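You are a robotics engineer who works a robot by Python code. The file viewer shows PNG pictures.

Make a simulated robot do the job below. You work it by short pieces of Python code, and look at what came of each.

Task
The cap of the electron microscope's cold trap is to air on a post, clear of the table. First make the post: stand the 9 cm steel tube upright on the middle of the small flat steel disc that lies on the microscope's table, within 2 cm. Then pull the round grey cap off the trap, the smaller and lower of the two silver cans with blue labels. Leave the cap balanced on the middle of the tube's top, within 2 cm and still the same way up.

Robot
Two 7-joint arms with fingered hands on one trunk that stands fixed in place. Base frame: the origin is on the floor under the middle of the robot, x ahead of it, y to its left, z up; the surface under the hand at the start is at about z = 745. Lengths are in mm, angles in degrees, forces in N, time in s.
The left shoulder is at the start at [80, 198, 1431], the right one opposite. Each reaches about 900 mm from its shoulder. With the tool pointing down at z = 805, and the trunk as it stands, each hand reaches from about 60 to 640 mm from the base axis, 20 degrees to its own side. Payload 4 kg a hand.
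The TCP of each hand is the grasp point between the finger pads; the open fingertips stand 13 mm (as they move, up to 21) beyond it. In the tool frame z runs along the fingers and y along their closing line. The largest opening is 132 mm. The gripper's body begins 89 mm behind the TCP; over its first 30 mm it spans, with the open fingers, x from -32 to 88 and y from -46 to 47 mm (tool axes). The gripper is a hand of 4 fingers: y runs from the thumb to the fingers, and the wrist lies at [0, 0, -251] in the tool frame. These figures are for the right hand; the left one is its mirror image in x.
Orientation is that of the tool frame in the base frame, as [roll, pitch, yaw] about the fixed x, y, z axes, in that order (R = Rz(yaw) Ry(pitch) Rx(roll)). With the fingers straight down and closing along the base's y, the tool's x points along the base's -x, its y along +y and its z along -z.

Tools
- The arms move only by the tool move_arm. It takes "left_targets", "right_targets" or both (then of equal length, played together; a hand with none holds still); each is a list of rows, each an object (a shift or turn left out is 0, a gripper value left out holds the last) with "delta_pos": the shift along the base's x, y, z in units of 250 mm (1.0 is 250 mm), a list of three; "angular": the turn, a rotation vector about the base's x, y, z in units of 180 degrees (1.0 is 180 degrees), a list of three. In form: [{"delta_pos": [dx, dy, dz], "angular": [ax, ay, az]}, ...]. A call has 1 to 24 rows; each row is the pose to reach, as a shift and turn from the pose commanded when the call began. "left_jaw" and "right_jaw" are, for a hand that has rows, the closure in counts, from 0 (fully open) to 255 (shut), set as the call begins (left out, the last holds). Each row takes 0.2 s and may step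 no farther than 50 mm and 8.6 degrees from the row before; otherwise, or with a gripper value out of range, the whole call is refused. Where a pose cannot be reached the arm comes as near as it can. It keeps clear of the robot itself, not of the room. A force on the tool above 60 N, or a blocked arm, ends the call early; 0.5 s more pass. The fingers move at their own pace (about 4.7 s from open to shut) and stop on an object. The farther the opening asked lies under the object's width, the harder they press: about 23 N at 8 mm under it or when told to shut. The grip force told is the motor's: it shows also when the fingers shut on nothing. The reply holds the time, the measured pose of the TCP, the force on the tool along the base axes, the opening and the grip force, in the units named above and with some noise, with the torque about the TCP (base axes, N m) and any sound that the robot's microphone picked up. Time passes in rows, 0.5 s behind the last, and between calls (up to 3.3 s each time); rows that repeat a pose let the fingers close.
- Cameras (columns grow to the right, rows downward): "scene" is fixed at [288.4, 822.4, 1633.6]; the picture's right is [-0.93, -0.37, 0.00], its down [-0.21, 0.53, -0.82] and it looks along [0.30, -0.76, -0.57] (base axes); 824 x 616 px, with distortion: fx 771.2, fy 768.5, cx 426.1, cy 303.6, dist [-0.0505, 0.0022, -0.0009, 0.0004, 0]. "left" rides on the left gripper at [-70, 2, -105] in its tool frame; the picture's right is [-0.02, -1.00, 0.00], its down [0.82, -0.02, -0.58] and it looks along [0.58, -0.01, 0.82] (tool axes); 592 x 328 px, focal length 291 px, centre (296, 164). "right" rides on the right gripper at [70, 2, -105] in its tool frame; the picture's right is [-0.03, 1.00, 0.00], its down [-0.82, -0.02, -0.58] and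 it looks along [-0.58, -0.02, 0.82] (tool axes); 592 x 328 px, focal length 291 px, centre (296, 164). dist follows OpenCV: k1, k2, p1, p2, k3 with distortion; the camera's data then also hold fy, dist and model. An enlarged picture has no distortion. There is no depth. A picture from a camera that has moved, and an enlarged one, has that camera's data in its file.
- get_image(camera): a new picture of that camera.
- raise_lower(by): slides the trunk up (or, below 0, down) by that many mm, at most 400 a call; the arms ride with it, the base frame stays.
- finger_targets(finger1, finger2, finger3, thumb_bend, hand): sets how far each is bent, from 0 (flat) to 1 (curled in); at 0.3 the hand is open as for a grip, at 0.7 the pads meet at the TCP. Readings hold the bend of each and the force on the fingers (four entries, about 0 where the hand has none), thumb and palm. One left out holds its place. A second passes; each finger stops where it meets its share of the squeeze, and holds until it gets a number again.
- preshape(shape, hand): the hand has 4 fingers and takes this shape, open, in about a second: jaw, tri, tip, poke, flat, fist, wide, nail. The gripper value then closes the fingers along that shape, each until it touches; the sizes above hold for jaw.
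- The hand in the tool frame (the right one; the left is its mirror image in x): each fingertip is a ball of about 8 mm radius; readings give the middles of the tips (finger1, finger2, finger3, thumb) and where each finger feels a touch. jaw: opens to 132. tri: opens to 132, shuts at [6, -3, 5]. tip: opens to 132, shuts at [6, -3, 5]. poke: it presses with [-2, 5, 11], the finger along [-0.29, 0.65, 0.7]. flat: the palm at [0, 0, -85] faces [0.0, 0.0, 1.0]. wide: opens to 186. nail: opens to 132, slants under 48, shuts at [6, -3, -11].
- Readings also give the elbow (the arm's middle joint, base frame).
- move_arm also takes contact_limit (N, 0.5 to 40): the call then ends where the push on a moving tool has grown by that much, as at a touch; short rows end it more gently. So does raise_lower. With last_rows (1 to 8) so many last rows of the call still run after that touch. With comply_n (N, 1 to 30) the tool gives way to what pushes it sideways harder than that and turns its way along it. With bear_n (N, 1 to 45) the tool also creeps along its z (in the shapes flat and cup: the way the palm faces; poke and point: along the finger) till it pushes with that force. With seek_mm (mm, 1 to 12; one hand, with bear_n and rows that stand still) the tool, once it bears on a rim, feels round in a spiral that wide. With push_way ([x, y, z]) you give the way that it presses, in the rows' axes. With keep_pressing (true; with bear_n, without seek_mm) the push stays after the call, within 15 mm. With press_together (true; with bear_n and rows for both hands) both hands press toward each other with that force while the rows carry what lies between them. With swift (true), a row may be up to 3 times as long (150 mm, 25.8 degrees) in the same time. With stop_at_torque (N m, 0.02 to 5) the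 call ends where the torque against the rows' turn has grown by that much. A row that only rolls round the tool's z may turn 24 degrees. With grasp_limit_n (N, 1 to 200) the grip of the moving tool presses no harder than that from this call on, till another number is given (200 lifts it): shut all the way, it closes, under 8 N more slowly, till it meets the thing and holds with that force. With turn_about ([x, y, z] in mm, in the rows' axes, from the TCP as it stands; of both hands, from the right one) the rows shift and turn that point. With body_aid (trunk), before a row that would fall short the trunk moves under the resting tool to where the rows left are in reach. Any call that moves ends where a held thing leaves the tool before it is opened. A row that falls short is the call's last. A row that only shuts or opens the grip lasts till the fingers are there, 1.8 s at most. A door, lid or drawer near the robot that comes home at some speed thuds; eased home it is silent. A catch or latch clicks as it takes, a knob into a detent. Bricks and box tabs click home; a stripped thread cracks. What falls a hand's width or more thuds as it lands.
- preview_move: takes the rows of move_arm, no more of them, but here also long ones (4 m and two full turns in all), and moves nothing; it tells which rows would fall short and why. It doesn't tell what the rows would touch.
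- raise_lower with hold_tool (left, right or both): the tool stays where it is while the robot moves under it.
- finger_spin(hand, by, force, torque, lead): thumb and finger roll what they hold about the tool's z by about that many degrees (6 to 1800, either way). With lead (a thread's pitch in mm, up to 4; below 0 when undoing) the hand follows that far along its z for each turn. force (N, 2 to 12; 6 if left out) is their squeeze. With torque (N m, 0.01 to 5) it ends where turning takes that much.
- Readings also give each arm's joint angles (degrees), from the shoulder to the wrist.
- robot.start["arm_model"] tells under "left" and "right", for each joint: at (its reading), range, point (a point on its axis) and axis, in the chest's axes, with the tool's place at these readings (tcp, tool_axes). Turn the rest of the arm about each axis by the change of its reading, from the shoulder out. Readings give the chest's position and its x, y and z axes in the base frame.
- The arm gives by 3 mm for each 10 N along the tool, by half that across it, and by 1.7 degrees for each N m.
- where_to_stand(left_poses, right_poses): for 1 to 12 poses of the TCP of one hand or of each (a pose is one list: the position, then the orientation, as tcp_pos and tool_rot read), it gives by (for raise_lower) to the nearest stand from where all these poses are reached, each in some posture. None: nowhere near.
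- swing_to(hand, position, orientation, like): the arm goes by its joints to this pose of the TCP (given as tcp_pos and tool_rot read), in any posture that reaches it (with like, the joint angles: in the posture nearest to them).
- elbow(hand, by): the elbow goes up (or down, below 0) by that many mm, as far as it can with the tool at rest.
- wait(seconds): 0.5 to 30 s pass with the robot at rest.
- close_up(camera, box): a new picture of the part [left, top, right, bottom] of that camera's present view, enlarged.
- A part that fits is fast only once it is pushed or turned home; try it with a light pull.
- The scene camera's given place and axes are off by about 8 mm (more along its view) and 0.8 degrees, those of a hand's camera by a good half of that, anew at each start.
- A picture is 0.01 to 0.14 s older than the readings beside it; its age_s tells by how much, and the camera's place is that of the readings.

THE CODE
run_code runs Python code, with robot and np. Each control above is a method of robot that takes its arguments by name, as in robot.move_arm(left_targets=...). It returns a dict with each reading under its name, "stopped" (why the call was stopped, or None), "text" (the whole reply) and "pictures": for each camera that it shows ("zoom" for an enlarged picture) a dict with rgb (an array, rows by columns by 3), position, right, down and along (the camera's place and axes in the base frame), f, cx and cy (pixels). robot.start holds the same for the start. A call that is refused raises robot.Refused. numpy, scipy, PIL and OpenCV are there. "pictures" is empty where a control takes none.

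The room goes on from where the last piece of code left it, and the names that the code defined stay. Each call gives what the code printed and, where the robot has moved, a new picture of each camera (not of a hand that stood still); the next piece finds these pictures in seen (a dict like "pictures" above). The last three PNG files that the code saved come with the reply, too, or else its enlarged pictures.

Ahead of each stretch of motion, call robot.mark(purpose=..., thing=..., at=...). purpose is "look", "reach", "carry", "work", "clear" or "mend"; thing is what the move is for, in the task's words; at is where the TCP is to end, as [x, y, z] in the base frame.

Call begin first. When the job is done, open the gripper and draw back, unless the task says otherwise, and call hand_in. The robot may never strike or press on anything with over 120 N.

Request:
begin()

```text
The code runs in /workdir/runs/start0.
clock: 0.0
left_tcp_pos: [555.9, 313.2, 1243.4]
left_tool_rot: [179.9, 0.3, -180.0]
left_force: [-0.4, 0.4, 0.2]
left_wrist_torque: [0.0, -0.01, 0.0]
left_finger_gap: 131.8
left_grip_force: 0.1
left_shape: jaw
left_bend: [0.3, 0.3, 0.3, 0.3]
left_finger forces: [0.0, 0.0, 0.0, 0.0, 0.0, 0.0]
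left_fingertips: [[-18.1, 74.1, 5.0], [17.9, 74.1, 4.5], [18.1, -75.4, 5.1], [-18.3, -73.7, 4.6]]
left_joint angles: [13.7, 22.0, 94.6, 2.0, 74.4, -164.0, 150.7]
left_elbow: [272.8, 245.5, 1381.4]
right_tcp_pos: [619.9, -137.8, 1244.6]
right_tool_rot: [180.0, -0.1, 180.0]
right_force: [-0.8, -0.2, 0.5]
right_wrist_torque: [0.0, 0.03, -0.02]
right_finger_gap: 132.1
right_grip_force: 0.1
right_shape: jaw
right_bend: [0.3, 0.3, 0.3, 0.3]
right_finger forces: [0.0, 0.0, 0.0, 0.0, 0.0, 0.0]
right_fingertips: [[17.6, 73.8, 4.9], [-18.4, 74.3, 5.4], [-17.8, -74.5, 5.3], [17.9, -74.3, 4.7]]
right_joint angles: [-6.2, 38.5, 69.4, 10.2, 105.6, 164.1, 21.8]
right_elbow: [333.8, -169.4, 1382.5]
trunk travel left (down, up): [-840.0, 0.0]
chest position: [4.7, 0.9, 1431.2]
chest axes: [[1.0, -0.0002, -0.0032], [0.0002, 1.0, -0.0005], [0.0032, 0.0005, 1.0]]
at 0 s; pictures: scene, right, left
```

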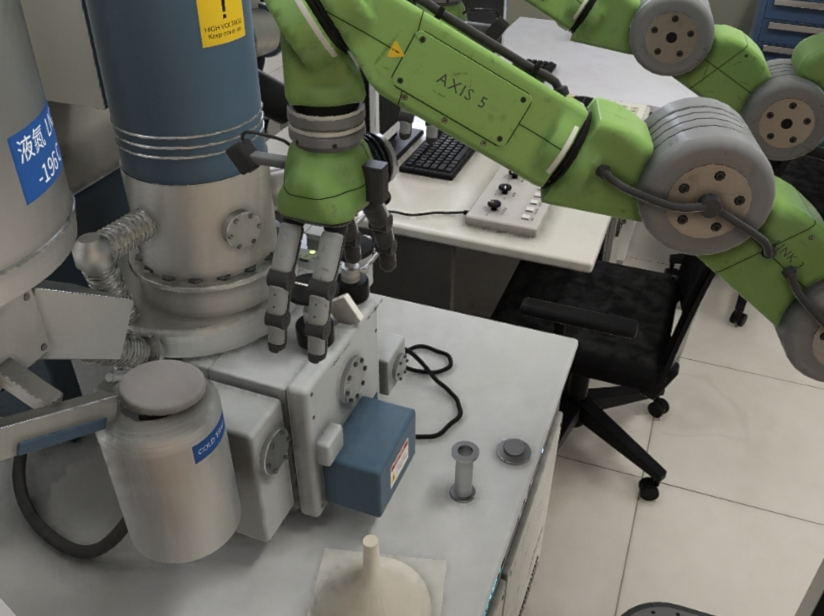

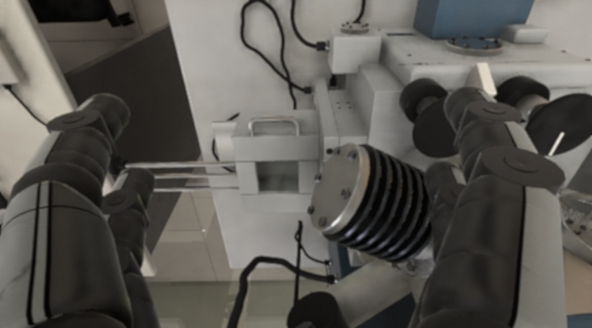

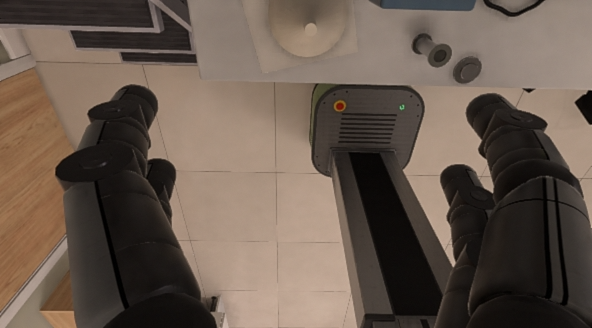

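```python
from PIL import Image
import json
print(robot.start.keys())
for k,p in robot.start['pictures'].items():
    print(k,{a:b for a,b in p.items() if a!='rgb'})
print(robot.start['arm_model'])
z1=robot.close_up(camera='scene',box=[420,410,560,515])['pictures']['zoom']
z2=robot.close_up(camera='scene',box=[60,330,300,580])['pictures']['zoom']
z3=robot.close_up(camera='left',box=[390,15,510,100])['pictures']['zoom']
for z in (z1,z2,z3): print({a:b for a,b in z.items() if a!='rgb'}, z['rgb'].shape)
```

```text
dict_keys(['stopped', 'text', 'clock', 'left_tcp_pos', 'left_tool_rot', 'left_force', 'left_wrist_torque', 'left_finger_gap', 'left_grip_force', 'left_shape', 'left_bend', 'left_finger forces', 'left_fingertips', 'left_joint angles', 'left_elbow', 'right_tcp_pos', 'right_tool_rot', 'right_force', 'right_wrist_torque', 'right_finger_gap', 'right_grip_force', 'right_shape', 'right_bend', 'right_finger forces', 'right_fingertips', 'right_joint angles', 'right_elbow', 'trunk travel left (down, up)', 'chest position', 'chest axes', 'pictures', 'arm_model'])
scene {'position': array([ 288.4,  822.4, 1633.6]), 'right': array([-0.9296, -0.3687,  0.    ]), 'down': array([-0.2102,  0.53  , -0.8216]), 'along': array([ 0.3029, -0.7637, -0.5701]), 'f': 771.2, 'cx': 426.1, 'cy': 303.6, 'fy': 768.5, 'dist': array([-0.0505,  0.0022, -0.0009,  0.0004,  0.    ]), 'model': 'radial', 'age_s': 0.033}
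right {'position': array([ 548.8, -136.3, 1350.3]), 'right': array([ 0.0266,  0.9997, -0.0014]), 'down': array([ 0.8168, -0.021 ,  0.5765]), 'along': array([ 0.5763, -0.0165, -0.8171]), 'f': 291.2, 'cx': 296.0, 'cy': 164.0, 'age_s': 0.033}
left {'position': array([ 624.5,  314. , 1348. ]), 'right': array([ 2.560e-02, -9.997e-01, -4.000e-04]), 'down': array([-0.8188, -0.0212,  0.5738]), 'along': array([-0.5735, -0.0143, -0.8191]), 'f': 291.2, 'cx': 296.0, 'cy': 164.0, 'age_s': 0.038}
{'left': {'at': [13.69, 22.01, 94.56, 2.0, 74.38, -164.05, 150.66], 'range': [[-107.0, 107.0], [-66.0, 124.0], [-26.0, 95.0], [2.0, 147.0], [-164.0, 164.0], [-164.0, 164.0], [-172.0, 172.0]], 'point': [[75.0, 196.7, 100.5], [75.4, 196.8, 0.5], [137.0, 211.7, -155.0], [267.0, 243.4, -47.2], [367.0, 267.8, -31.9], [543.7, 310.9, 67.9], [544.5, 311.0, -2.1]], 'axis': [[-0.0032, -0.0005, 1.0], [0.2367, -0.9716, 0.0002], [0.2367, -0.9716, 0.0002], [0.2367, -0.9716, 0.0002], [-0.8518, -0.2076, -0.4809], [-0.7606, -0.4251, 0.4907], [-0.0114, -0.0021, 0.9999]], 'slides': [False, False, False, False, False, False, False], 'tcp': [546.6, 311.4, -183.4], 'tool_axes': [[-0.9999, 0.0003, -0.0114], [0.0003, 1.0, 0.0021], [0.0114, 0.0021, -0.9999]]}, 'right': {'at': [-6.2, 38.55, 69.44, 10.23, 105.56, 164.12, 21.78], 'range': [[-107.0, 107.0], [-66.0, 124.0], [-26.0, 95.0], [2.0, 147.0], [-164.0, 164.0], [-164.0, 164.0], [-172.0, 172.0]], 'point': [[75.0, -198.4, 100.3], [75.4, -198.3, 0.3], [179.8, -186.9, -130.7], [327.3, -170.9, -44.1], [429.7, -159.8, -29.3], [611.1, -140.1, 69.4], [611.5, -140.1, -0.6]], 'axis': [[0.0032, 0.0005, -1.0], [0.108, -0.9942, -0.0002], [0.108, -0.9942, -0.0002], [0.108, -0.9942, -0.0002], [0.8744, 0.0949, 0.4758], [0.8068, 0.3215, -0.4957], [0.0054, 0.0005, -1.0]], 'slides':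 [False, False, False, False, False, False, False], 'tcp': [612.5, -140.0, -182.0], 'tool_axes': [[-1.0, 0.0002, -0.0053], [0.0002, 1.0, 0.0005], [0.0054, 0.0005, -1.0]]}}
{'position': array([ 288.4,  822.4, 1633.6]), 'right': array([-0.9296, -0.3687,  0.    ]), 'down': array([-0.2102,  0.53  , -0.8216]), 'along': array([ 0.3029, -0.7637, -0.5701]), 'f': 4442.8, 'cx': 41.7, 'cy': -616.3, 'age_s': 0.033} (613, 824, 3)
{'position': array([ 288.4,  822.4, 1633.6]), 'right': array([-0.9296, -0.3687,  0.    ]), 'down': array([-0.2102,  0.53  , -0.8216]), 'along': array([ 0.3029, -0.7637, -0.5701]), 'f': 1843.6, 'cx': 1009.2, 'cy': -63.6, 'age_s': 0.033} (613, 824, 3)
{'position': array([ 624.5,  314. , 1348. ]), 'right': array([ 2.560e-02, -9.997e-01, -4.000e-04]), 'down': array([-0.8188, -0.0212,  0.5738]), 'along': array([-0.5735, -0.0143, -0.8191]), 'f': 1123.6, 'cx': -298.3, 'cy': 575.0, 'age_s': 0.038} (328, 592, 3)
at 0 s; pictures: 002_zoom.png, 003_zoom.png, 004_zoom.png
```

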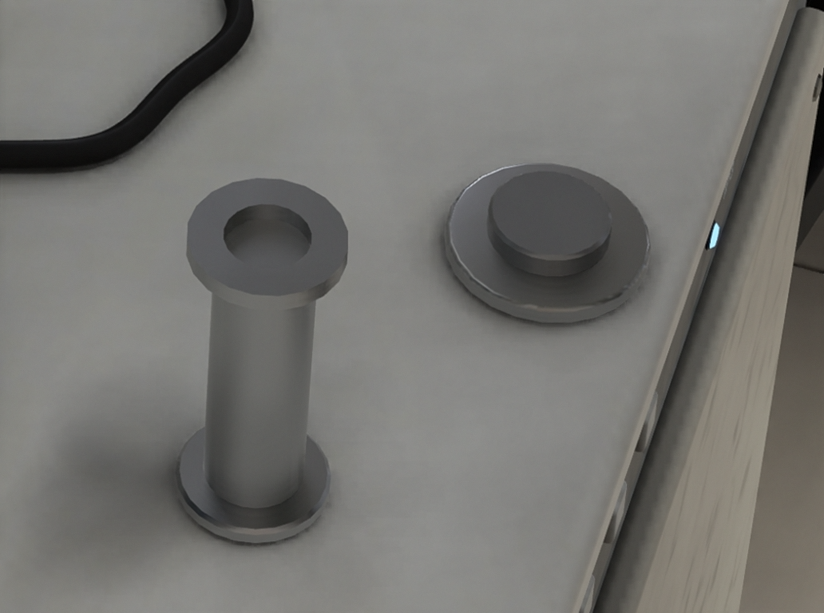

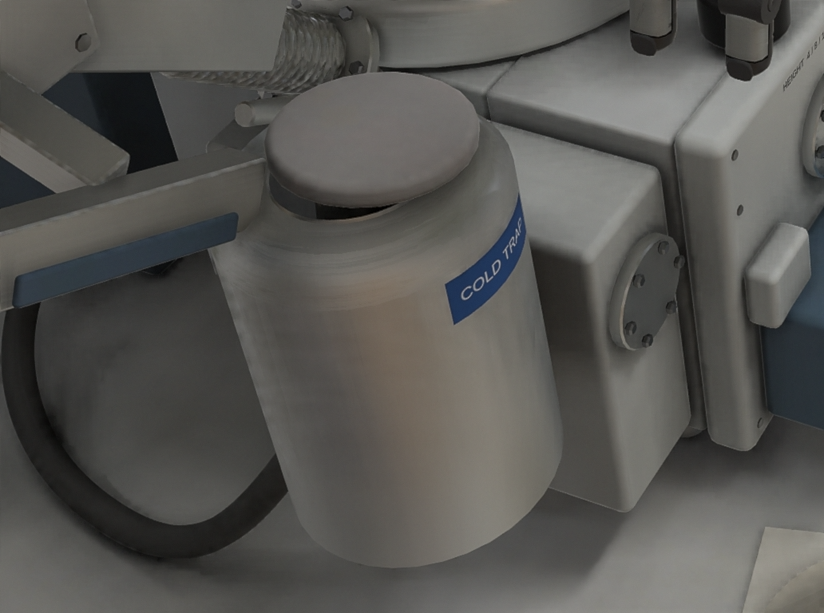

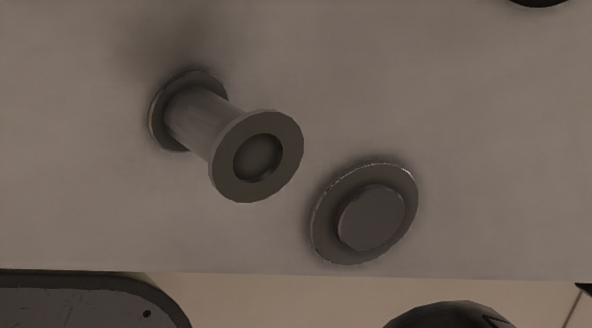

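```python
import cv2
def ray(p,u,v):
    if 'dist' in p:
        K=np.array([[p['f'],0,p['cx']],[0,p.get('fy',p['f']),p['cy']],[0,0,1]])
        x,y=cv2.undistortPoints(np.array([[[u,v]]],float),K,np.array(p['dist']))[0,0]
    else:
        x,y=(u-p['cx'])/p['f'],(v-p['cy'])/p['f']
    d=np.array(p['along'])+x*np.array(p['right'])+y*np.array(p['down'])
    return np.array(p['position']),d/np.linalg.norm(d)
def onz(p,u,v,z):
    o,d=ray(p,u,v); return o+d*(z-o[2])/d[2]
def tri(*obs):
    A=np.zeros((3,3));b=np.zeros(3);R=[]
    for p,u,v in obs:
        o,d=ray(p,u,v);M=np.eye(3)-np.outer(d,d);A+=M;b+=M@o;R.append((o,M))
    X=np.linalg.solve(A,b)
    return X,[float(np.linalg.norm(M@(X-o))) for o,M in R]
def proj(p,X):
    X=np.atleast_2d(X)-np.array(p['position'])
    x=X@p['right'];y=X@p['down'];z=X@p['along']
    x=x/z;y=y/z
    if 'dist' in p:
        k1,k2,p1,p2,k3=p['dist'];r2=x*x+y*y;s=1+k1*r2+k2*r2**2
        x,y=x*s+2*p1*x*y+p2*(r2+2*x*x),y*s+p1*(r2+2*y*y)+2*p2*x*y
    return np.stack([p['cx']+p['f']*x,p['cy']+p.get('fy',p['f'])*y],1)
np.set_printoptions(precision=1,suppress=True)
print('tube top',tri((z1,268,236),(z3,257,157)))
print('boss top',tri((z1,549,215),(z3,372,217)))
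print('tube base',tri((z1,254,476),(z3,189,111)))
for z in (745,750,755,760):
    print(z,onz(z1,549,215,z),onz(z3,372,217,z),onz(z1,254,476,z),onz(z3,189,111,z))
z4=robot.close_up(camera='scene',box=[100,345,235,445])['pictures']['zoom']
z5=robot.close_up(camera='scene',box=[0,100,412,408])['pictures']['zoom']
z6=robot.close_up(camera='scene',box=[250,300,650,616])['pictures']['zoom']
```

```text
tube top (array([511.7,  88.9, 862.8]), [11.071451579330034, 11.071451579330088])
boss top (array([467.1,  -9.1, 794.7]), [10.290301302611132, 10.290301302611182])
tube base (array([511.8,  87. , 776.6]), [12.420180215719606, 12.420180215719615])
745 [481.7 -45.1 745. ] [445.6 -49.4 745. ] [526.4  73.2 745. ] [496.5  63.3 745. ]
750 [480.6 -40.2 750. ] [447.1 -46.4 750. ] [525.1  77.4 750. ] [497.5  65.4 750. ]
755 [479.5 -35.3 755. ] [448.6 -43.4 755. ] [523.7  81.6 755. ] [498.6  67.5 755. ]
760 [478.4 -30.4 760. ] [450.  -40.3 760. ] [522.4  85.8 760. ] [499.7  69.5 760. ]
at 0 s; pictures: 005_zoom.png, 006_zoom.png, 007_zoom.png
```

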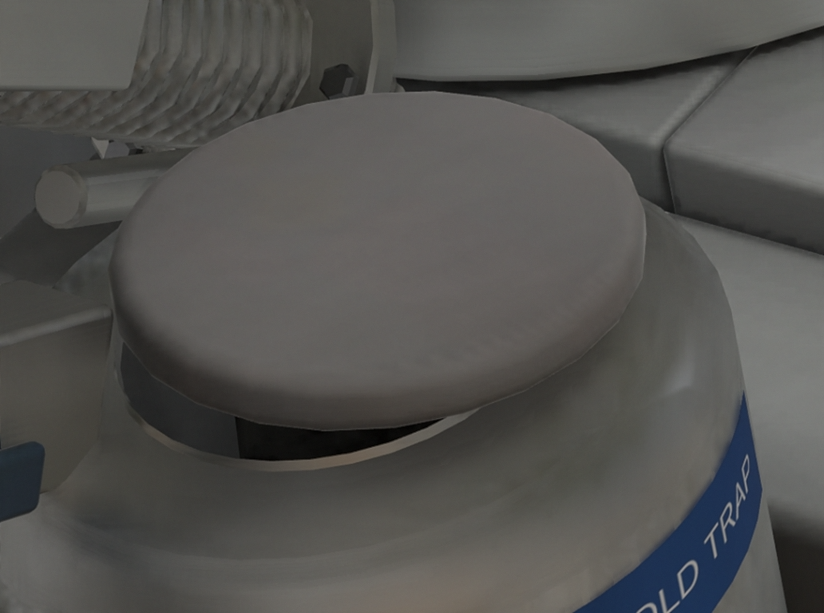

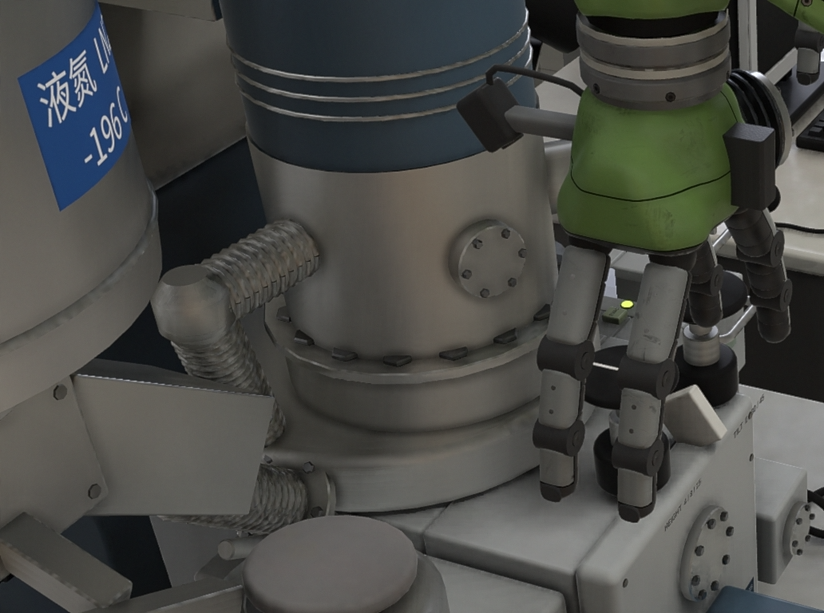

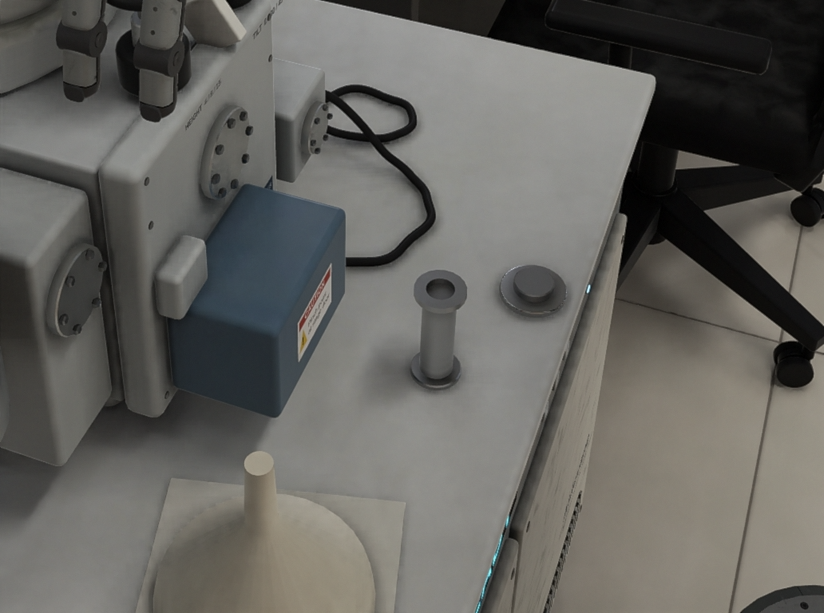

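```python
from scipy.spatial.transform import Rotation as Rot
def Rm(rpy): return Rot.from_euler('xyz',rpy,degrees=True).as_matrix()
def tips(r,h):
    return np.array(r[h+'_tcp_pos'])+np.array(r[h+'_fingertips'])@Rm(r[h+'_tool_rot']).T
S=robot.start
def overlay(p,pts,name,rad=8,scale=1,circles=()):
    im=np.ascontiguousarray(p['rgb']).copy()
    if scale!=1: im=cv2.resize(im,None,fx=scale,fy=scale,interpolation=cv2.INTER_CUBIC)
    for X in pts:
        uv=(proj(p,X)[0]+.5)*scale-.5;d=(X-p['position'])@p['along']
        cv2.circle(im,(int(round(uv[0])),int(round(uv[1]))),int(rad*p['f']/d*scale),(255,0,0),1)
        cv2.circle(im,(int(round(uv[0])),int(round(uv[1]))),1,(255,255,0),1)
    for c,r in circles:
        t=np.linspace(0,2*np.pi,90);P=np.array(c)+np.stack([r*np.cos(t),r*np.sin(t),0*t],1)
        uv=(proj(p,P)+.5)*scale-.5
        for a in uv: cv2.circle(im,(int(round(a[0])),int(round(a[1]))),1,(0,255,0),-1)
    Image.fromarray(im).save(name)
print(tips(S,'left'),proj(S['pictures']['scene'],tips(S,'left')),proj(S['pictures']['scene'],tips(S,'right')))
z7=robot.close_up(camera='scene',box=[245,225,425,375])['pictures']['zoom']
overlay(z7,tips(S,'left'),'a.png')
overlay(S['pictures']['left'],tips(S,'left'),'b.png',scale=2)
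overlay(S['pictures']['right'],tips(S,'right'),'c.png',scale=2)
```

```text
[[ 574.   387.3 1238.6]
 [ 538.   387.3 1238.9]
 [ 537.8  237.8 1238.1]
 [ 574.2  239.5 1238.8]] [[300.5 343.9]
 [338.9 353.5]
 [409.3 265.3]
 [374.4 258.3]] [[453.2 140.3]
 [427.2 136.8]
 [465.1 100. ]
 [488.4 102.8]]
at 0 s; pictures: a.png, b.png, c.png
```

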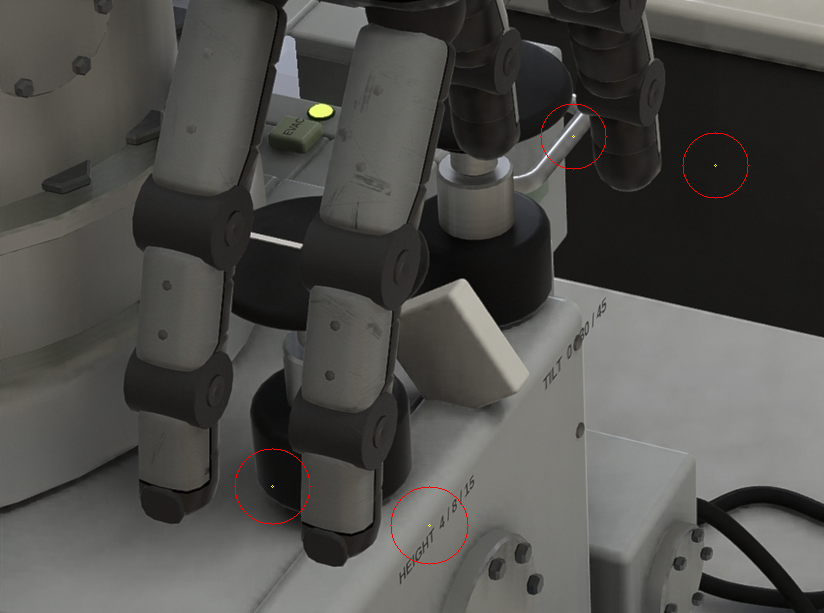

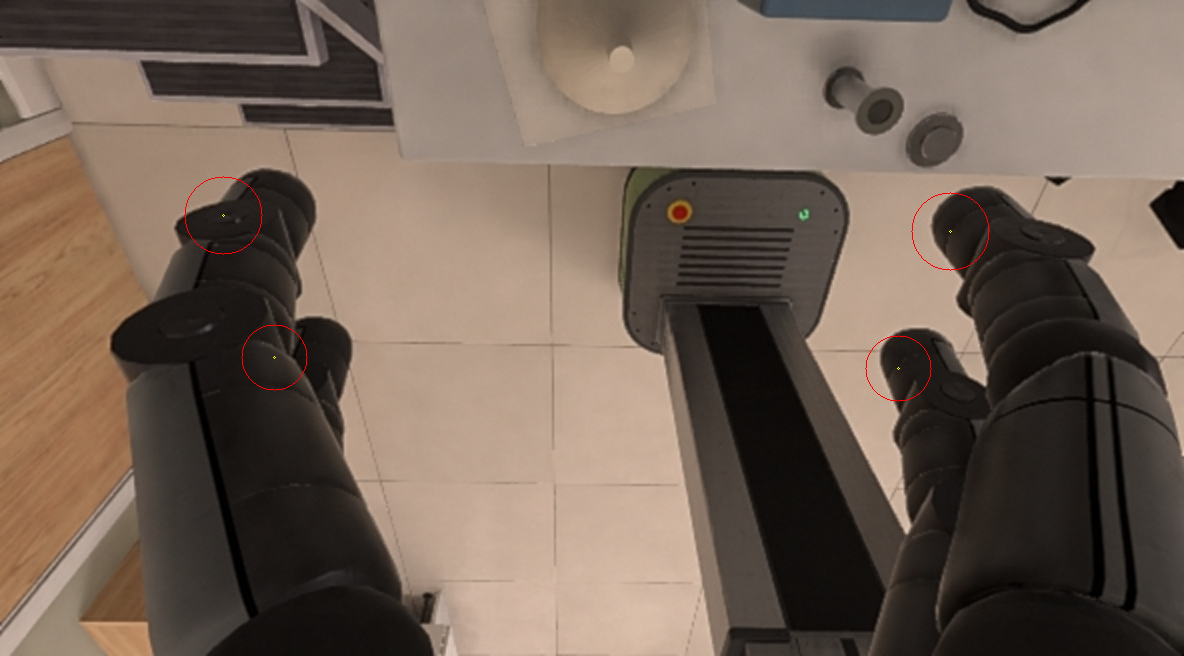

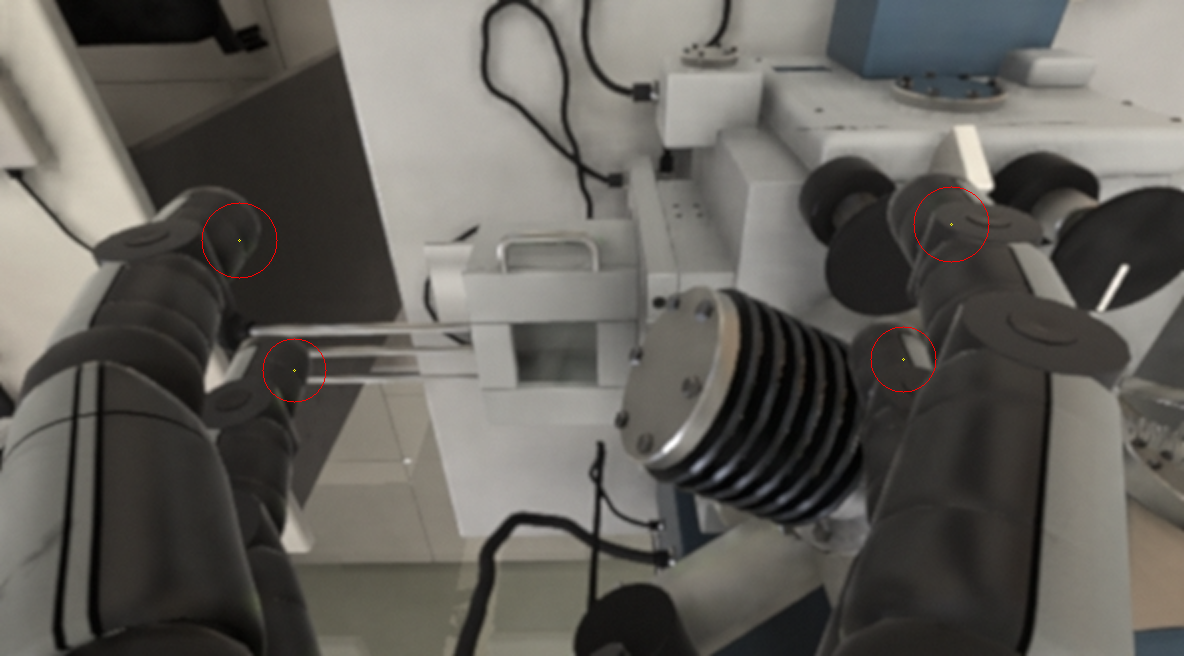

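```python
zl1=robot.close_up(camera='left',box=[40,70,240,200])['pictures']['zoom']
zl2=robot.close_up(camera='left',box=[390,75,590,215])['pictures']['zoom']
zl3=robot.close_up(camera='left',box=[180,0,400,110])['pictures']['zoom']
zl4=robot.close_up(camera='left',box=[360,0,592,120])['pictures']['zoom']
zr1=robot.close_up(camera='right',box=[20,80,220,215])['pictures']['zoom']
zr2=robot.close_up(camera='right',box=[370,70,570,205])['pictures']['zoom']
zr3=robot.close_up(camera='right',box=[220,0,420,110])['pictures']['zoom']
zr4=robot.close_up(camera='right',box=[392,0,592,110])['pictures']['zoom']
def gam(a,g=0.6): return (255*(a/255.)**g).astype(np.uint8)
def grid4(zs,name):
    a=np.vstack([np.hstack([gam(zs[0]['rgb']),gam(zs[1]['rgb'])]),np.hstack([zs[2]['rgb'],zs[3]['rgb']])]);Image.fromarray(a).save(name)
grid4([zl1,zl2,zl3,zl4],'a.png');grid4([zr1,zr2,zr3,zr4],'b.png')
Image.fromarray(cv2.resize(S['pictures']['scene']['rgb'],None,fx=2,fy=2,interpolation=cv2.INTER_CUBIC)).save('c.png')
```

```text
at 0 s; pictures: a.png, b.png, c.png
```

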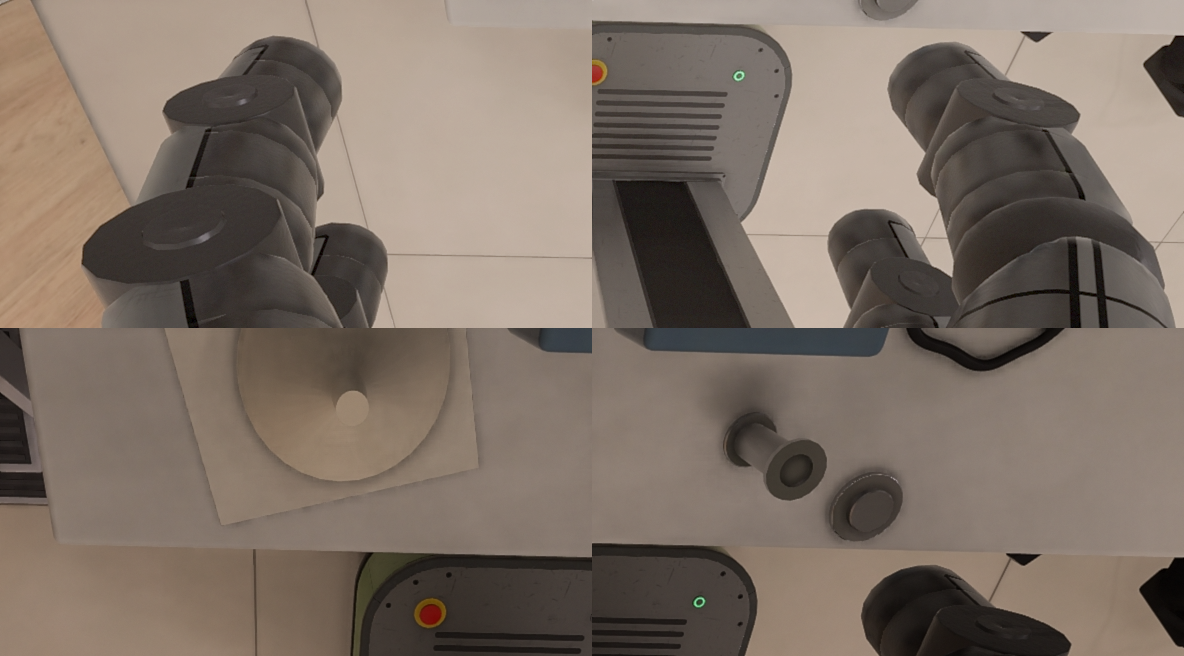

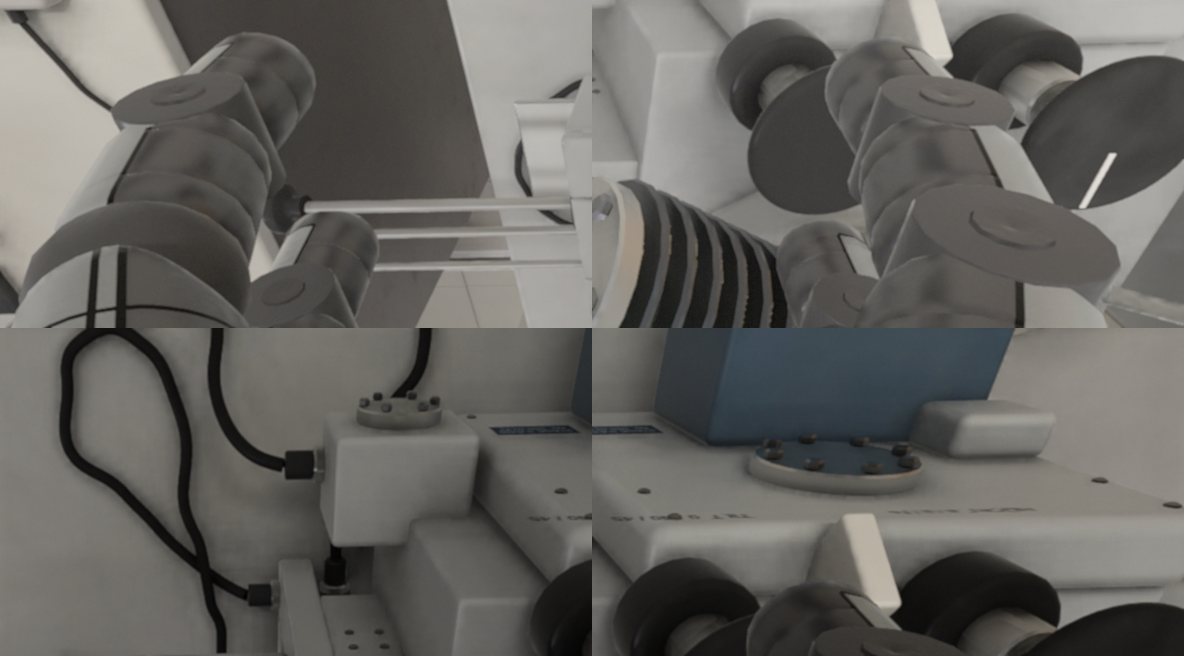

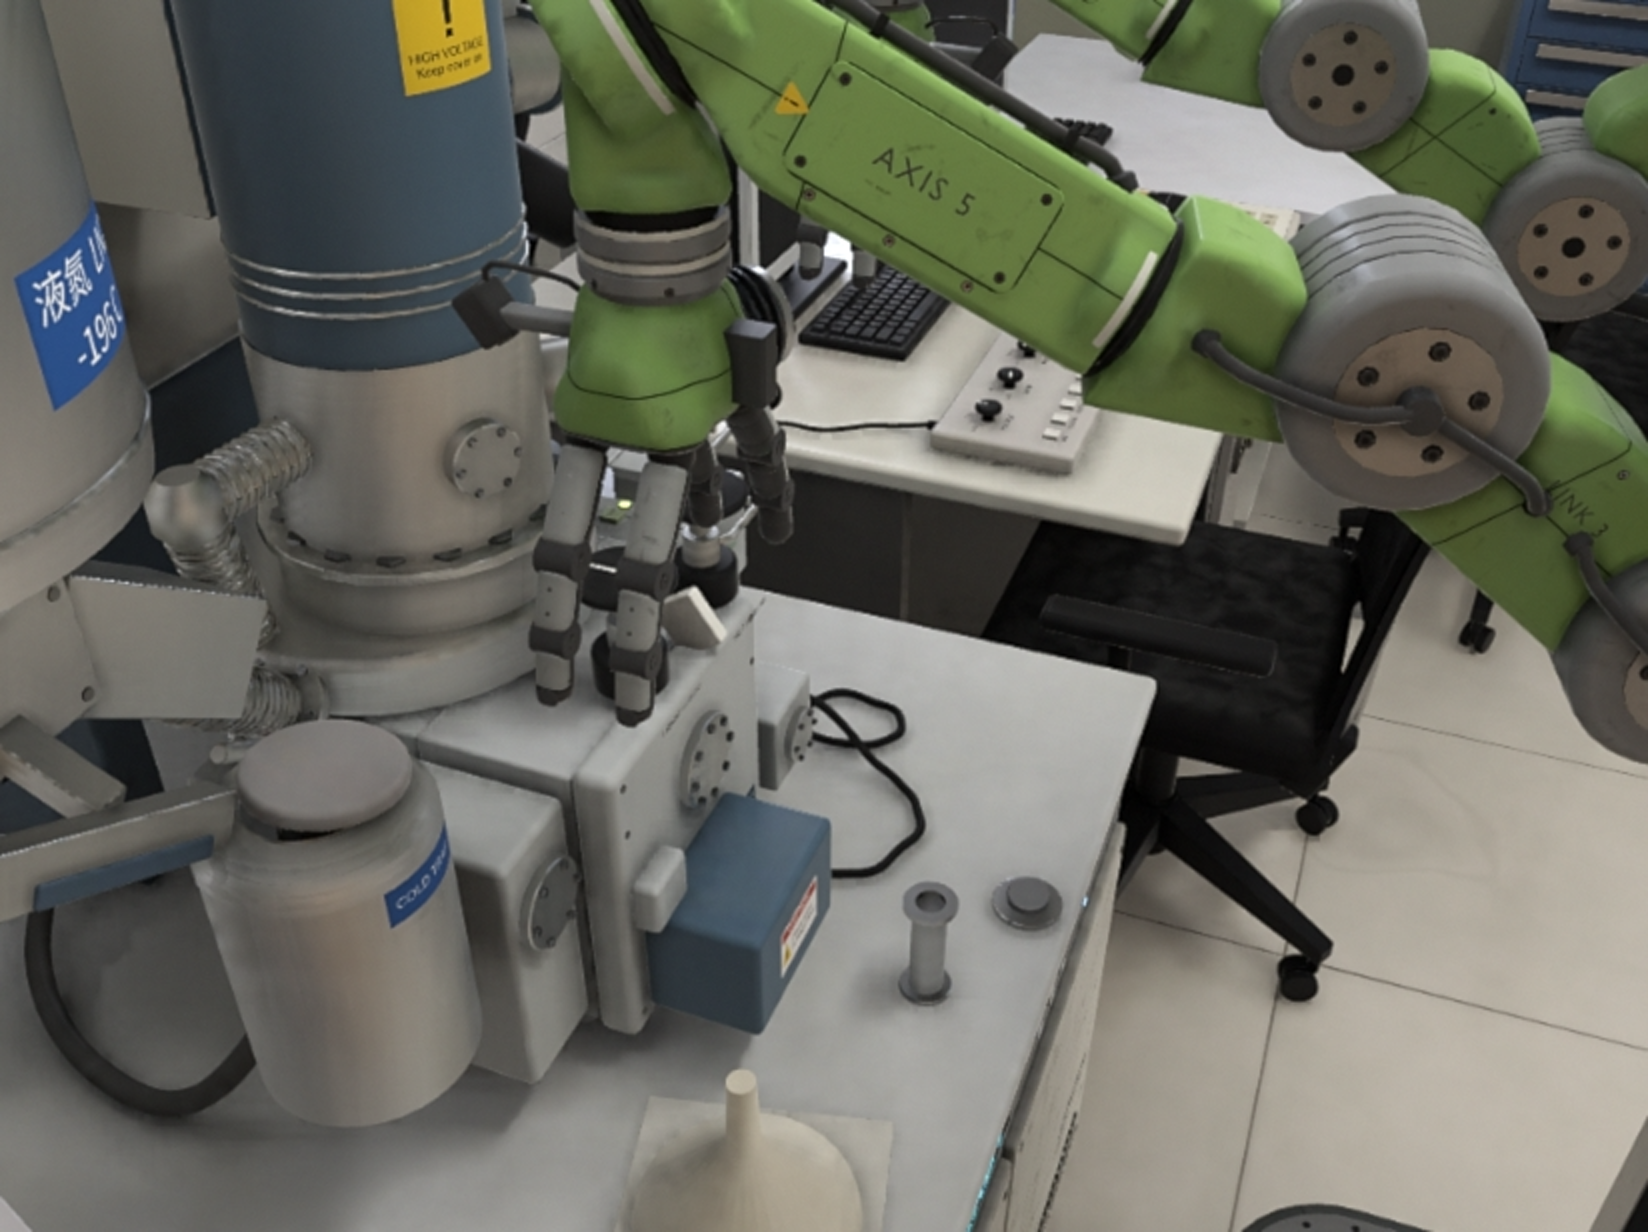

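```python
z8=robot.close_up(camera='scene',box=[370,80,505,180])['pictures']['zoom']
z9=robot.close_up(camera='scene',box=[285,285,485,445])['pictures']['zoom']
z10=robot.close_up(camera='scene',box=[540,340,824,616])['pictures']['zoom']
```

```text
at 0 s; pictures: 017_zoom.png, 018_zoom.png, 019_zoom.png
```

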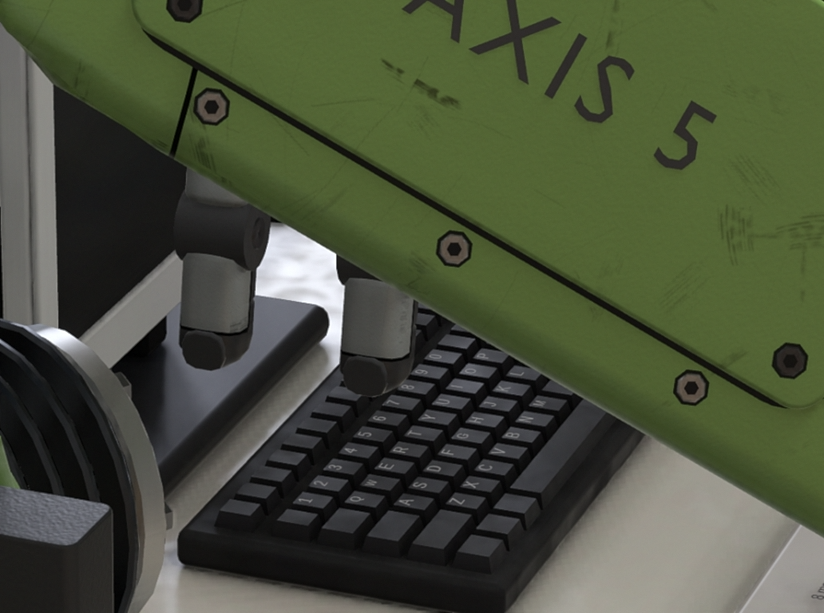

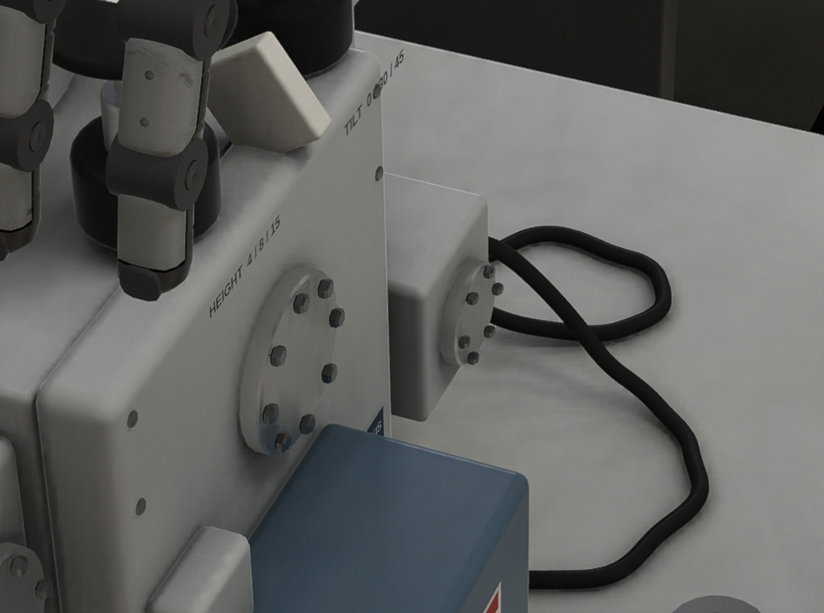

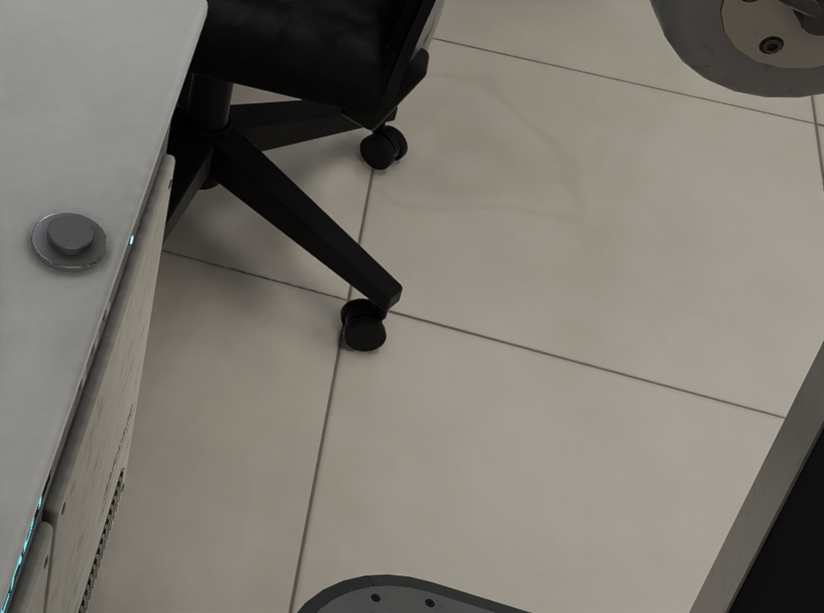

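```python
from scipy.optimize import least_squares
def corr(p,c):
    q=dict(p);B=np.stack([p['right'],p['down'],p['along']],1)
    q['position']=np.array(p['position'])+B@c[:3]
    B2=B@Rot.from_rotvec(np.radians(c[3:6])).as_matrix()
    q['right'],q['down'],q['along']=B2.T
    return q
TL=tips(S,'left');TR=tips(S,'right')
known=[('scene',z7,(176,487),TL[0],1.2),('scene',z7,(340,530),TL[1],1.2),('scene',z7,(627,158),TL[2],1.2),('scene',z7,(486,127),TL[3],1.2),
('scene',z8,(378,362),TR[0],1.2),('scene',z8,(216,336),TR[1],1.2),
('left',zl1,(286,86),TL[0],1.2),('left',zl1,(343,265),TL[1],1.2),('left',zl2,(277,248),TL[2],1.2),('left',zl2,(348,88),TL[3],1.2),
('right',zr2,(286,87),TR[0],1.2),('right',zr2,(228,261),TR[1],1.2),('right',zr1,(334,252),TR[2],1.2),('right',zr1,(260,80),TR[3],1.2)]
free={'tubetop':[('scene',z1,(268,236)),('left',z3,(257,157))],
'boss':[('scene',z1,(549,215)),('left',z3,(372,217))],
'tubebase':[('scene',z1,(254,476)),('left',z3,(190,111))],
'funnel':[('scene',z6,(259,463)),('left',zl3,(352,80))],
'paper':[('scene',z6,(406,502)),('left',zl3,(479,138))],
's1':[('scene',z9,(378,173)),('right',zr4,(52,163))],
's2':[('scene',z9,(377,91)),('right',zr4,(83,189))],
's3':[('scene',z9,(140,506)),('right',zr4,(507,152))],
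's4':[('scene',z9,(132,418)),('right',zr4,(580,177))]}
def perp(p,uv,X):
    o,d=ray(p,*uv);e=(X-o)-((X-o)@d)*d
    return np.array([e@p['right'],e@p['down'],e@p['along']])
def BA(extra=None,verbose=True):
    names=list(free)
    x0=np.concatenate([np.zeros(18)]+[tri(*[(p,*uv) for c,p,uv in free[n]])[0] for n in names])
    def unpack(x): return {'scene':x[:6],'left':x[6:12],'right':x[12:18]},{n:x[18+3*i:21+3*i] for i,n in enumerate(names)}
    def res(x):
        C,P=unpack(x);r=[C['scene']/[7,7,10,.7,.7,.7],C['left']/[4,4,5,.4,.4,.4],C['right']/[4,4,5,.4,.4,.4]]
        for c,p,uv,X,s in known: r.append(perp(corr(p,C[c]),uv,X)/s)
        for n in names:
            for c,p,uv in free[n]: r.append(perp(corr(p,C[c]),uv,P[n])/(0.5 if c=='scene' else 0.8))
        r.append((P['tubetop'][:2]-P['tubebase'][:2])/0.7)
        r.append([(P['paper'][2]-746)/5])
        if extra: r.append(extra(C,P))
        return np.concatenate(r)
    s=least_squares(res,x0);C,P=unpack(s.x)
    sd=np.sqrt(np.diag(np.linalg.inv(s.jac.T@s.jac)));Cs,Ps=unpack(sd)
    if verbose:
        print('cost',s.cost,'max',np.abs(s.fun).max())
        for k in C: print(k,np.round(C[k],2).tolist(),np.round(Cs[k],2).tolist())
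        for k in P: print(k,P[k],Ps[k])
    return C,P
C,P=BA()
```

```text
cost 9.934903985742764 max 1.906628755232508
scene [3.53, -2.14, 1.1, -0.26, 1.33, 0.27] [2.73, 2.73, 4.41, 0.2, 0.19, 0.23]
left [-7.48, 1.39, -4.57, -0.08, 0.02, 0.03] [1.15, 0.9, 1.13, 0.27, 0.31, 0.24]
right [3.96, 1.31, 0.86, -0.15, 0.12, 0.11] [1.3, 0.96, 1.16, 0.29, 0.38, 0.2]
tubetop [496.8  70.2 835.8] [2.  3.4 4. ]
boss [448.3 -37.6 758. ] [2.3 5.  5.4]
tubebase [496.9  70.1 748.8] [2.2 3.5 4.7]
funnel [541.9 297.6 887.9] [1.7 1.8 3. ]
paper [479.  193.7 747.9] [2.3 2.7 4.1]
s1 [656.6  10.9 965.8] [1.5 1.8 2.1]
s2 [ 656.    10.8 1004.1] [1.4 1.6 1.8]
s3 [657.1 205.3 966.1] [1.7 2.1 2.4]
s4 [ 656.8  205.2 1004.4] [1.6 2.1 2.2]
at 0 s; pictures: none, as the robot has not moved
```

```python
c1=corr(z1,C['scene']);c4=corr(z4,C['scene']);c2=corr(z2,C['scene']);c6=corr(z6,C['scene']);cs=corr(S['pictures']['scene'],C['scene'])
def width(p,a,b,z): return np.linalg.norm(onz(p,*a,z)-onz(p,*b,z))
print('flange',width(c1,(187,236),(348,236),835.8),'hole',width(c1,(224,236),(312,236),835.8),'body',width(c1,(208,380),(309,380),790),'base fl',width(c1,(178,478),(330,478),750))
print('boss',width(c1,(488,215),(611,215),758),'disc',width(c1,(445,238),(651,238),750))
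def height_at(p,uv,xy):
    o,d=ray(p,*uv);t=((np.array(xy)-o[:2])@d[:2])/(d[:2]@d[:2]);return (o+t*d)
e=onz(c1,549,260,758);print(e,height_at(c1,(549,276),e[:2]))
e=onz(c1,549,309,750);print(e,height_at(c1,(549,323),e[:2]))
e=onz(c1,266,295,835.8);print(e,height_at(c1,(266,308),e[:2]))
for z in (980,1020,1060,1100,1140):
    print(z,onz(c4,378,240,z),width(c4,(110,285),(646,225),z-5))
for z in (745,800,850,900): print('can bottom',z,onz(c2,420,480,z),width(c2,(292,510),(562,450),z))
print('blue box',tri((c6,345,210),(corr(zl4,C['left']),292,24)),tri((c6,280,335),(corr(zl4,C['left']),55,20)))
print('table edge',onz(c6,654,77,745),onz(c6,480,600,745))
```

```text
flange 39.67444829998421 hole 21.685474848401974 body 25.390711068419648 base fl 39.08650566013913
boss 33.4944174810084 disc 56.27842153623273
[444.  -21.5 758. ] [443.5 -21.6 752. ]
[440.7 -11.8 750. ] [440.3 -11.9 744.7]
[491.2  88.9 835.8] [491.   88.8 831.3]
980 [860.4 234.3 980. ] 111.32309102084642
1020 [ 825.3  270.1 1020. ] 104.57349485321312
1060 [ 790.2  305.8 1060. ] 97.82389868557978
1100 [ 755.1  341.5 1100. ] 91.07430251794642
1140 [ 720.   377.2 1140. ] 84.32470635031311
can bottom 745 [850.  274.8 745. ] 154.13077759264925
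can bottom 800 [815.1 308.4 800. ] 144.6029713636599
can bottom 850 [783.4 339.  850. ] 135.94132933730597
can bottom 900 [751.7 369.6 900. ] 127.27968731095197
blue box (array([574.3,  66. , 886.2]), [0.3474904350479853, 0.3474904350480915]) (array([571.8, 197.8, 886.8]), [1.2028664999439438, 1.2028664999442238])
table edge [ 412. -364.  745.] [407.9 247.  745. ]
at 0 s; pictures: none, as the robot has not moved
```

```python
R0=Rm([180,0,180])
def Rz(a): return Rot.from_euler('z',a,degrees=True).as_matrix()
def Ry(a): return Rot.from_euler('y',a,degrees=True).as_matrix()
def rpy(R): return Rot.from_matrix(R).as_euler('xyz',degrees=True)
cmd={h:[np.array(S[h+'_tcp_pos']),R0.copy()] for h in ('left','right')}
def bez(ctrl,m=400):
    t=np.linspace(0,1,m)[:,None];Q=[np.array(c,float)[None]+0*t for c in ctrl]
    while len(Q)>1: Q=[(1-t)*a+t*b for a,b in zip(Q[:-1],Q[1:])]
    return Q[0]
def plan(h,ctrl,R=None,n=None,vmax=42,rot_end=1.0,rot_start=0.0,ease=True):
    p0,Ra=cmd[h];R=Ra if R is None else R
    B=bez([p0]+list(ctrl));L=np.concatenate([[0],np.cumsum(np.linalg.norm(np.diff(B,axis=0),axis=1))])
    rv=Rot.from_matrix(R@Ra.T).as_rotvec();ang=np.degrees(np.linalg.norm(rv))
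    if n is None: n=int(min(24,max(2,np.ceil(1.5*L[-1]/vmax),np.ceil(1.5*ang/7.5/(rot_end-rot_start)))))
    rows=[];pts=[]
    for i in range(1,n+1):
        t=i/n;s=3*t*t-2*t**3 if ease else t
        p=np.array([np.interp(s*L[-1],L,B[:,k]) for k in range(3)])
        sr=np.clip((s-rot_start)/(rot_end-rot_start),0,1)
        rows.append({'delta_pos':((p-p0)/250).tolist(),'angular':(rv*sr/np.pi).tolist()});pts.append(p)
    return rows,np.array(pts),R
def show(r,h):
    print('stopped:',r['stopped'],'clock',r['clock'])
    for k in ('tcp_pos','tool_rot','force','wrist_torque','finger_gap','grip_force','bend','finger forces','fingertips','joint angles','elbow'): print(' ',k,r.get(h+'_'+k))
    print('  chest',r.get('chest position'))
    for l in r['text'].split('\n'):
        if not l.startswith(('left_','right_','chest','clock','trunk')) or 'touch' in l or 'mean' in l: print('  >',l)
def go(h,ctrl,R=None,jaw=None,pk={},**kw):
    rows,pts,R=plan(h,ctrl,R,**pk)
    a={h+'_targets':rows}
    if jaw is not None: a[h+'_jaw']=jaw
    r=robot.move_arm(**a,**kw)
    if r['stopped'] is None: cmd[h]=[pts[-1],R]
    else: cmd[h]=[np.array(r[h+'_tcp_pos']),Rm(r[h+'_tool_rot'])]
    show(r,h);return r
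def cam_at(h,p,R):
    c=corr(S['pictures'][h],C[h]);Ra=Rm(S[h+'_tool_rot']);M=R@Ra.T;q=dict(c)
    q['position']=np.array(p)+M@(c['position']-S[h+'_tcp_pos'])
    for k in ('right','down','along'): q[k]=M@c[k]
    return q
cands=np.array([onz(c4,378,240,z) for z in (1020,1060,1100)])
for W,y in (((545,-15,1200),35),((550,-20,1225),35),((530,15,1215),35),((540,0,1230),30)):
    print(W,y,proj(cam_at('right',W,Rz(y)@R0),cands).tolist())
Rt=Rz(32)@R0
print(robot.where_to_stand(right_poses=[[497,70,830,*rpy(Rt)],[448,-38,842,*rpy(Rt)],[530,15,1225,*rpy(Rt)]])['text'])
p0=cmd['right'][0]
rows=[{'delta_pos':((np.array(p)-p0)/250).tolist(),'angular':[0,0,32/180]} for p in ((530,15,1225),(497,70,920),(497,70,830),(497,70,870),(448,-38,870),(448,-38,842))]
print(robot.preview_move(right_targets=rows)['text'])
for X in cands:
  for lean in (0,10,15,20,25,30,40):
    az=np.degrees(np.arctan2(X[1]-198,X[0]-80));R=Rz(az)@Ry(-lean)@R0
    print(X,lean,robot.where_to_stand(left_poses=[[*X,*rpy(R)]])['text'])
```

```text
(545, -15, 1200) 35 [[342.17841856236515, 286.03854708373456], [377.0122778968426, 305.77179100129524], [418.10562972729446, 329.051012728468]]
(550, -20, 1225) 35 [[344.30223159006255, 272.66989376501033], [377.8896647270001, 290.5445123010562], [417.2464969894009, 311.4894996899228]]
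(530, 15, 1215) 35 [[322.25632199753915, 276.85991637427236], [354.7553118434607, 295.44055730104037], [392.96169064457195, 317.28428256700016]]
(540, 0, 1230) 30 [[350.7982311282766, 266.78479007778174], [384.86049106633146, 282.76858528245964], [425.2479387254237, 301.72048963045523]]
by: 0.0
every row is in reach
right fingertips at the last pose, as now bent (base frame): [[392.0, 14.0, 838.0], [423.0, 33.0, 838.0], [501.0, -93.0, 838.0], [471.0, -112.0, 838.0]]
[ 825.3  270.1 1020. ] 0 by: None
[ 825.3  270.1 1020. ] 10 by: None
[ 825.3  270.1 1020. ] 15 by: None
[ 825.3  270.1 1020. ] 20 by: None
[ 825.3  270.1 1020. ] 25 by: None
[ 825.3  270.1 1020. ] 30 by: None
[ 825.3  270.1 1020. ] 40 by: -200.0
[ 790.2  305.8 1060. ] 0 by: None
[ 790.2  305.8 1060. ] 10 by: None
[ 790.2  305.8 1060. ] 15 by: None
[ 790.2  305.8 1060. ] 20 by: None
[ 790.2  305.8 1060. ] 25 by: -100.0
[ 790.2  305.8 1060. ] 30 by: -100.0
[ 790.2  305.8 1060. ] 40 by: -100.0
[ 755.1  341.5 1100. ] 0 by: None
[ 755.1  341.5 1100. ] 10 by: None
[ 755.1  341.5 1100. ] 15 by: None
[ 755.1  341.5 1100. ] 20 by: -100.0
[ 755.1  341.5 1100. ] 25 by: -100.0
[ 755.1  341.5 1100. ] 30 by: -100.0
[ 755.1  341.5 1100. ] 40 by: -100.0
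at 0 s; pictures: scene
```

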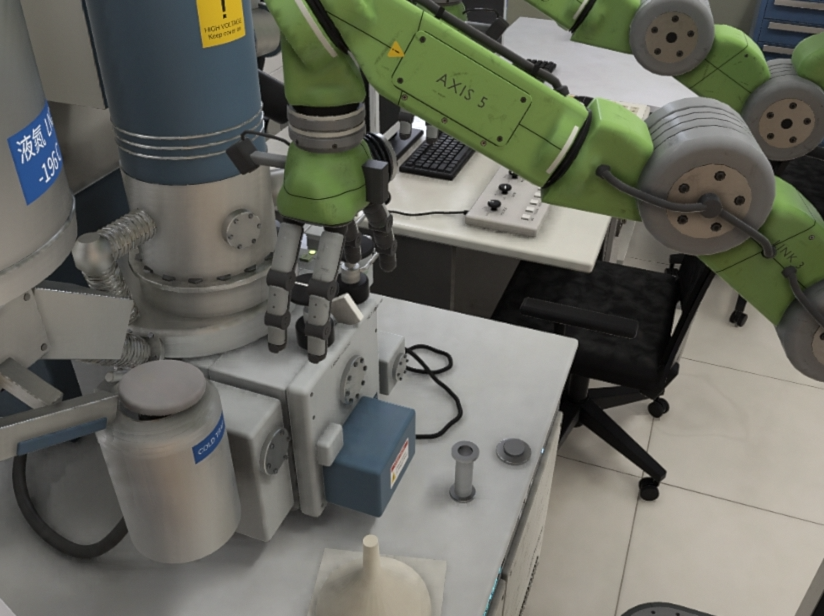

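```python
Rt=Rz(38)@R0
robot.mark(purpose='reach',thing='steel tube',at=[497,70,831])
r1=go('right',[(555,-35,1244),(526,22,1205)],Rt)
w1=robot.close_up(camera='right',box=[240,208,456,328])['pictures']['zoom']
w1b=robot.close_up(camera='right',box=[150,130,500,328])['pictures']['zoom']
```

```text
stopped: None clock 2.7
  tcp_pos [523.7, 19.4, 1205.2]
  tool_rot [179.9, 0.0, -142.1]
  force [-0.8, 0.0, -0.8]
  wrist_torque [0.0, 0.04, 0.02]
  finger_gap 132.1
  grip_force 0.1
  bend [0.3, 0.3, 0.3, 0.3]
  finger forces [0.1, 0.0, 0.0, 0.0, 0.0, 0.0]
  fingertips [[17.6, 73.8, 4.9], [-18.4, 74.3, 5.4], [-17.8, -74.5, 5.3], [17.9, -74.3, 4.7]]
  joint angles [-26.1, 17.6, 88.1, 11.5, 109.1, 160.3, 7.3]
  elbow [262.5, -107.2, 1349.1]
  chest [3.5, 2.1, 1430.6]
  > right joints allow a turn about the tool's z of: [160.0, -180.0]
at 3 s; pictures: scene, right, 045_zoom.png, 046_zoom.png
```

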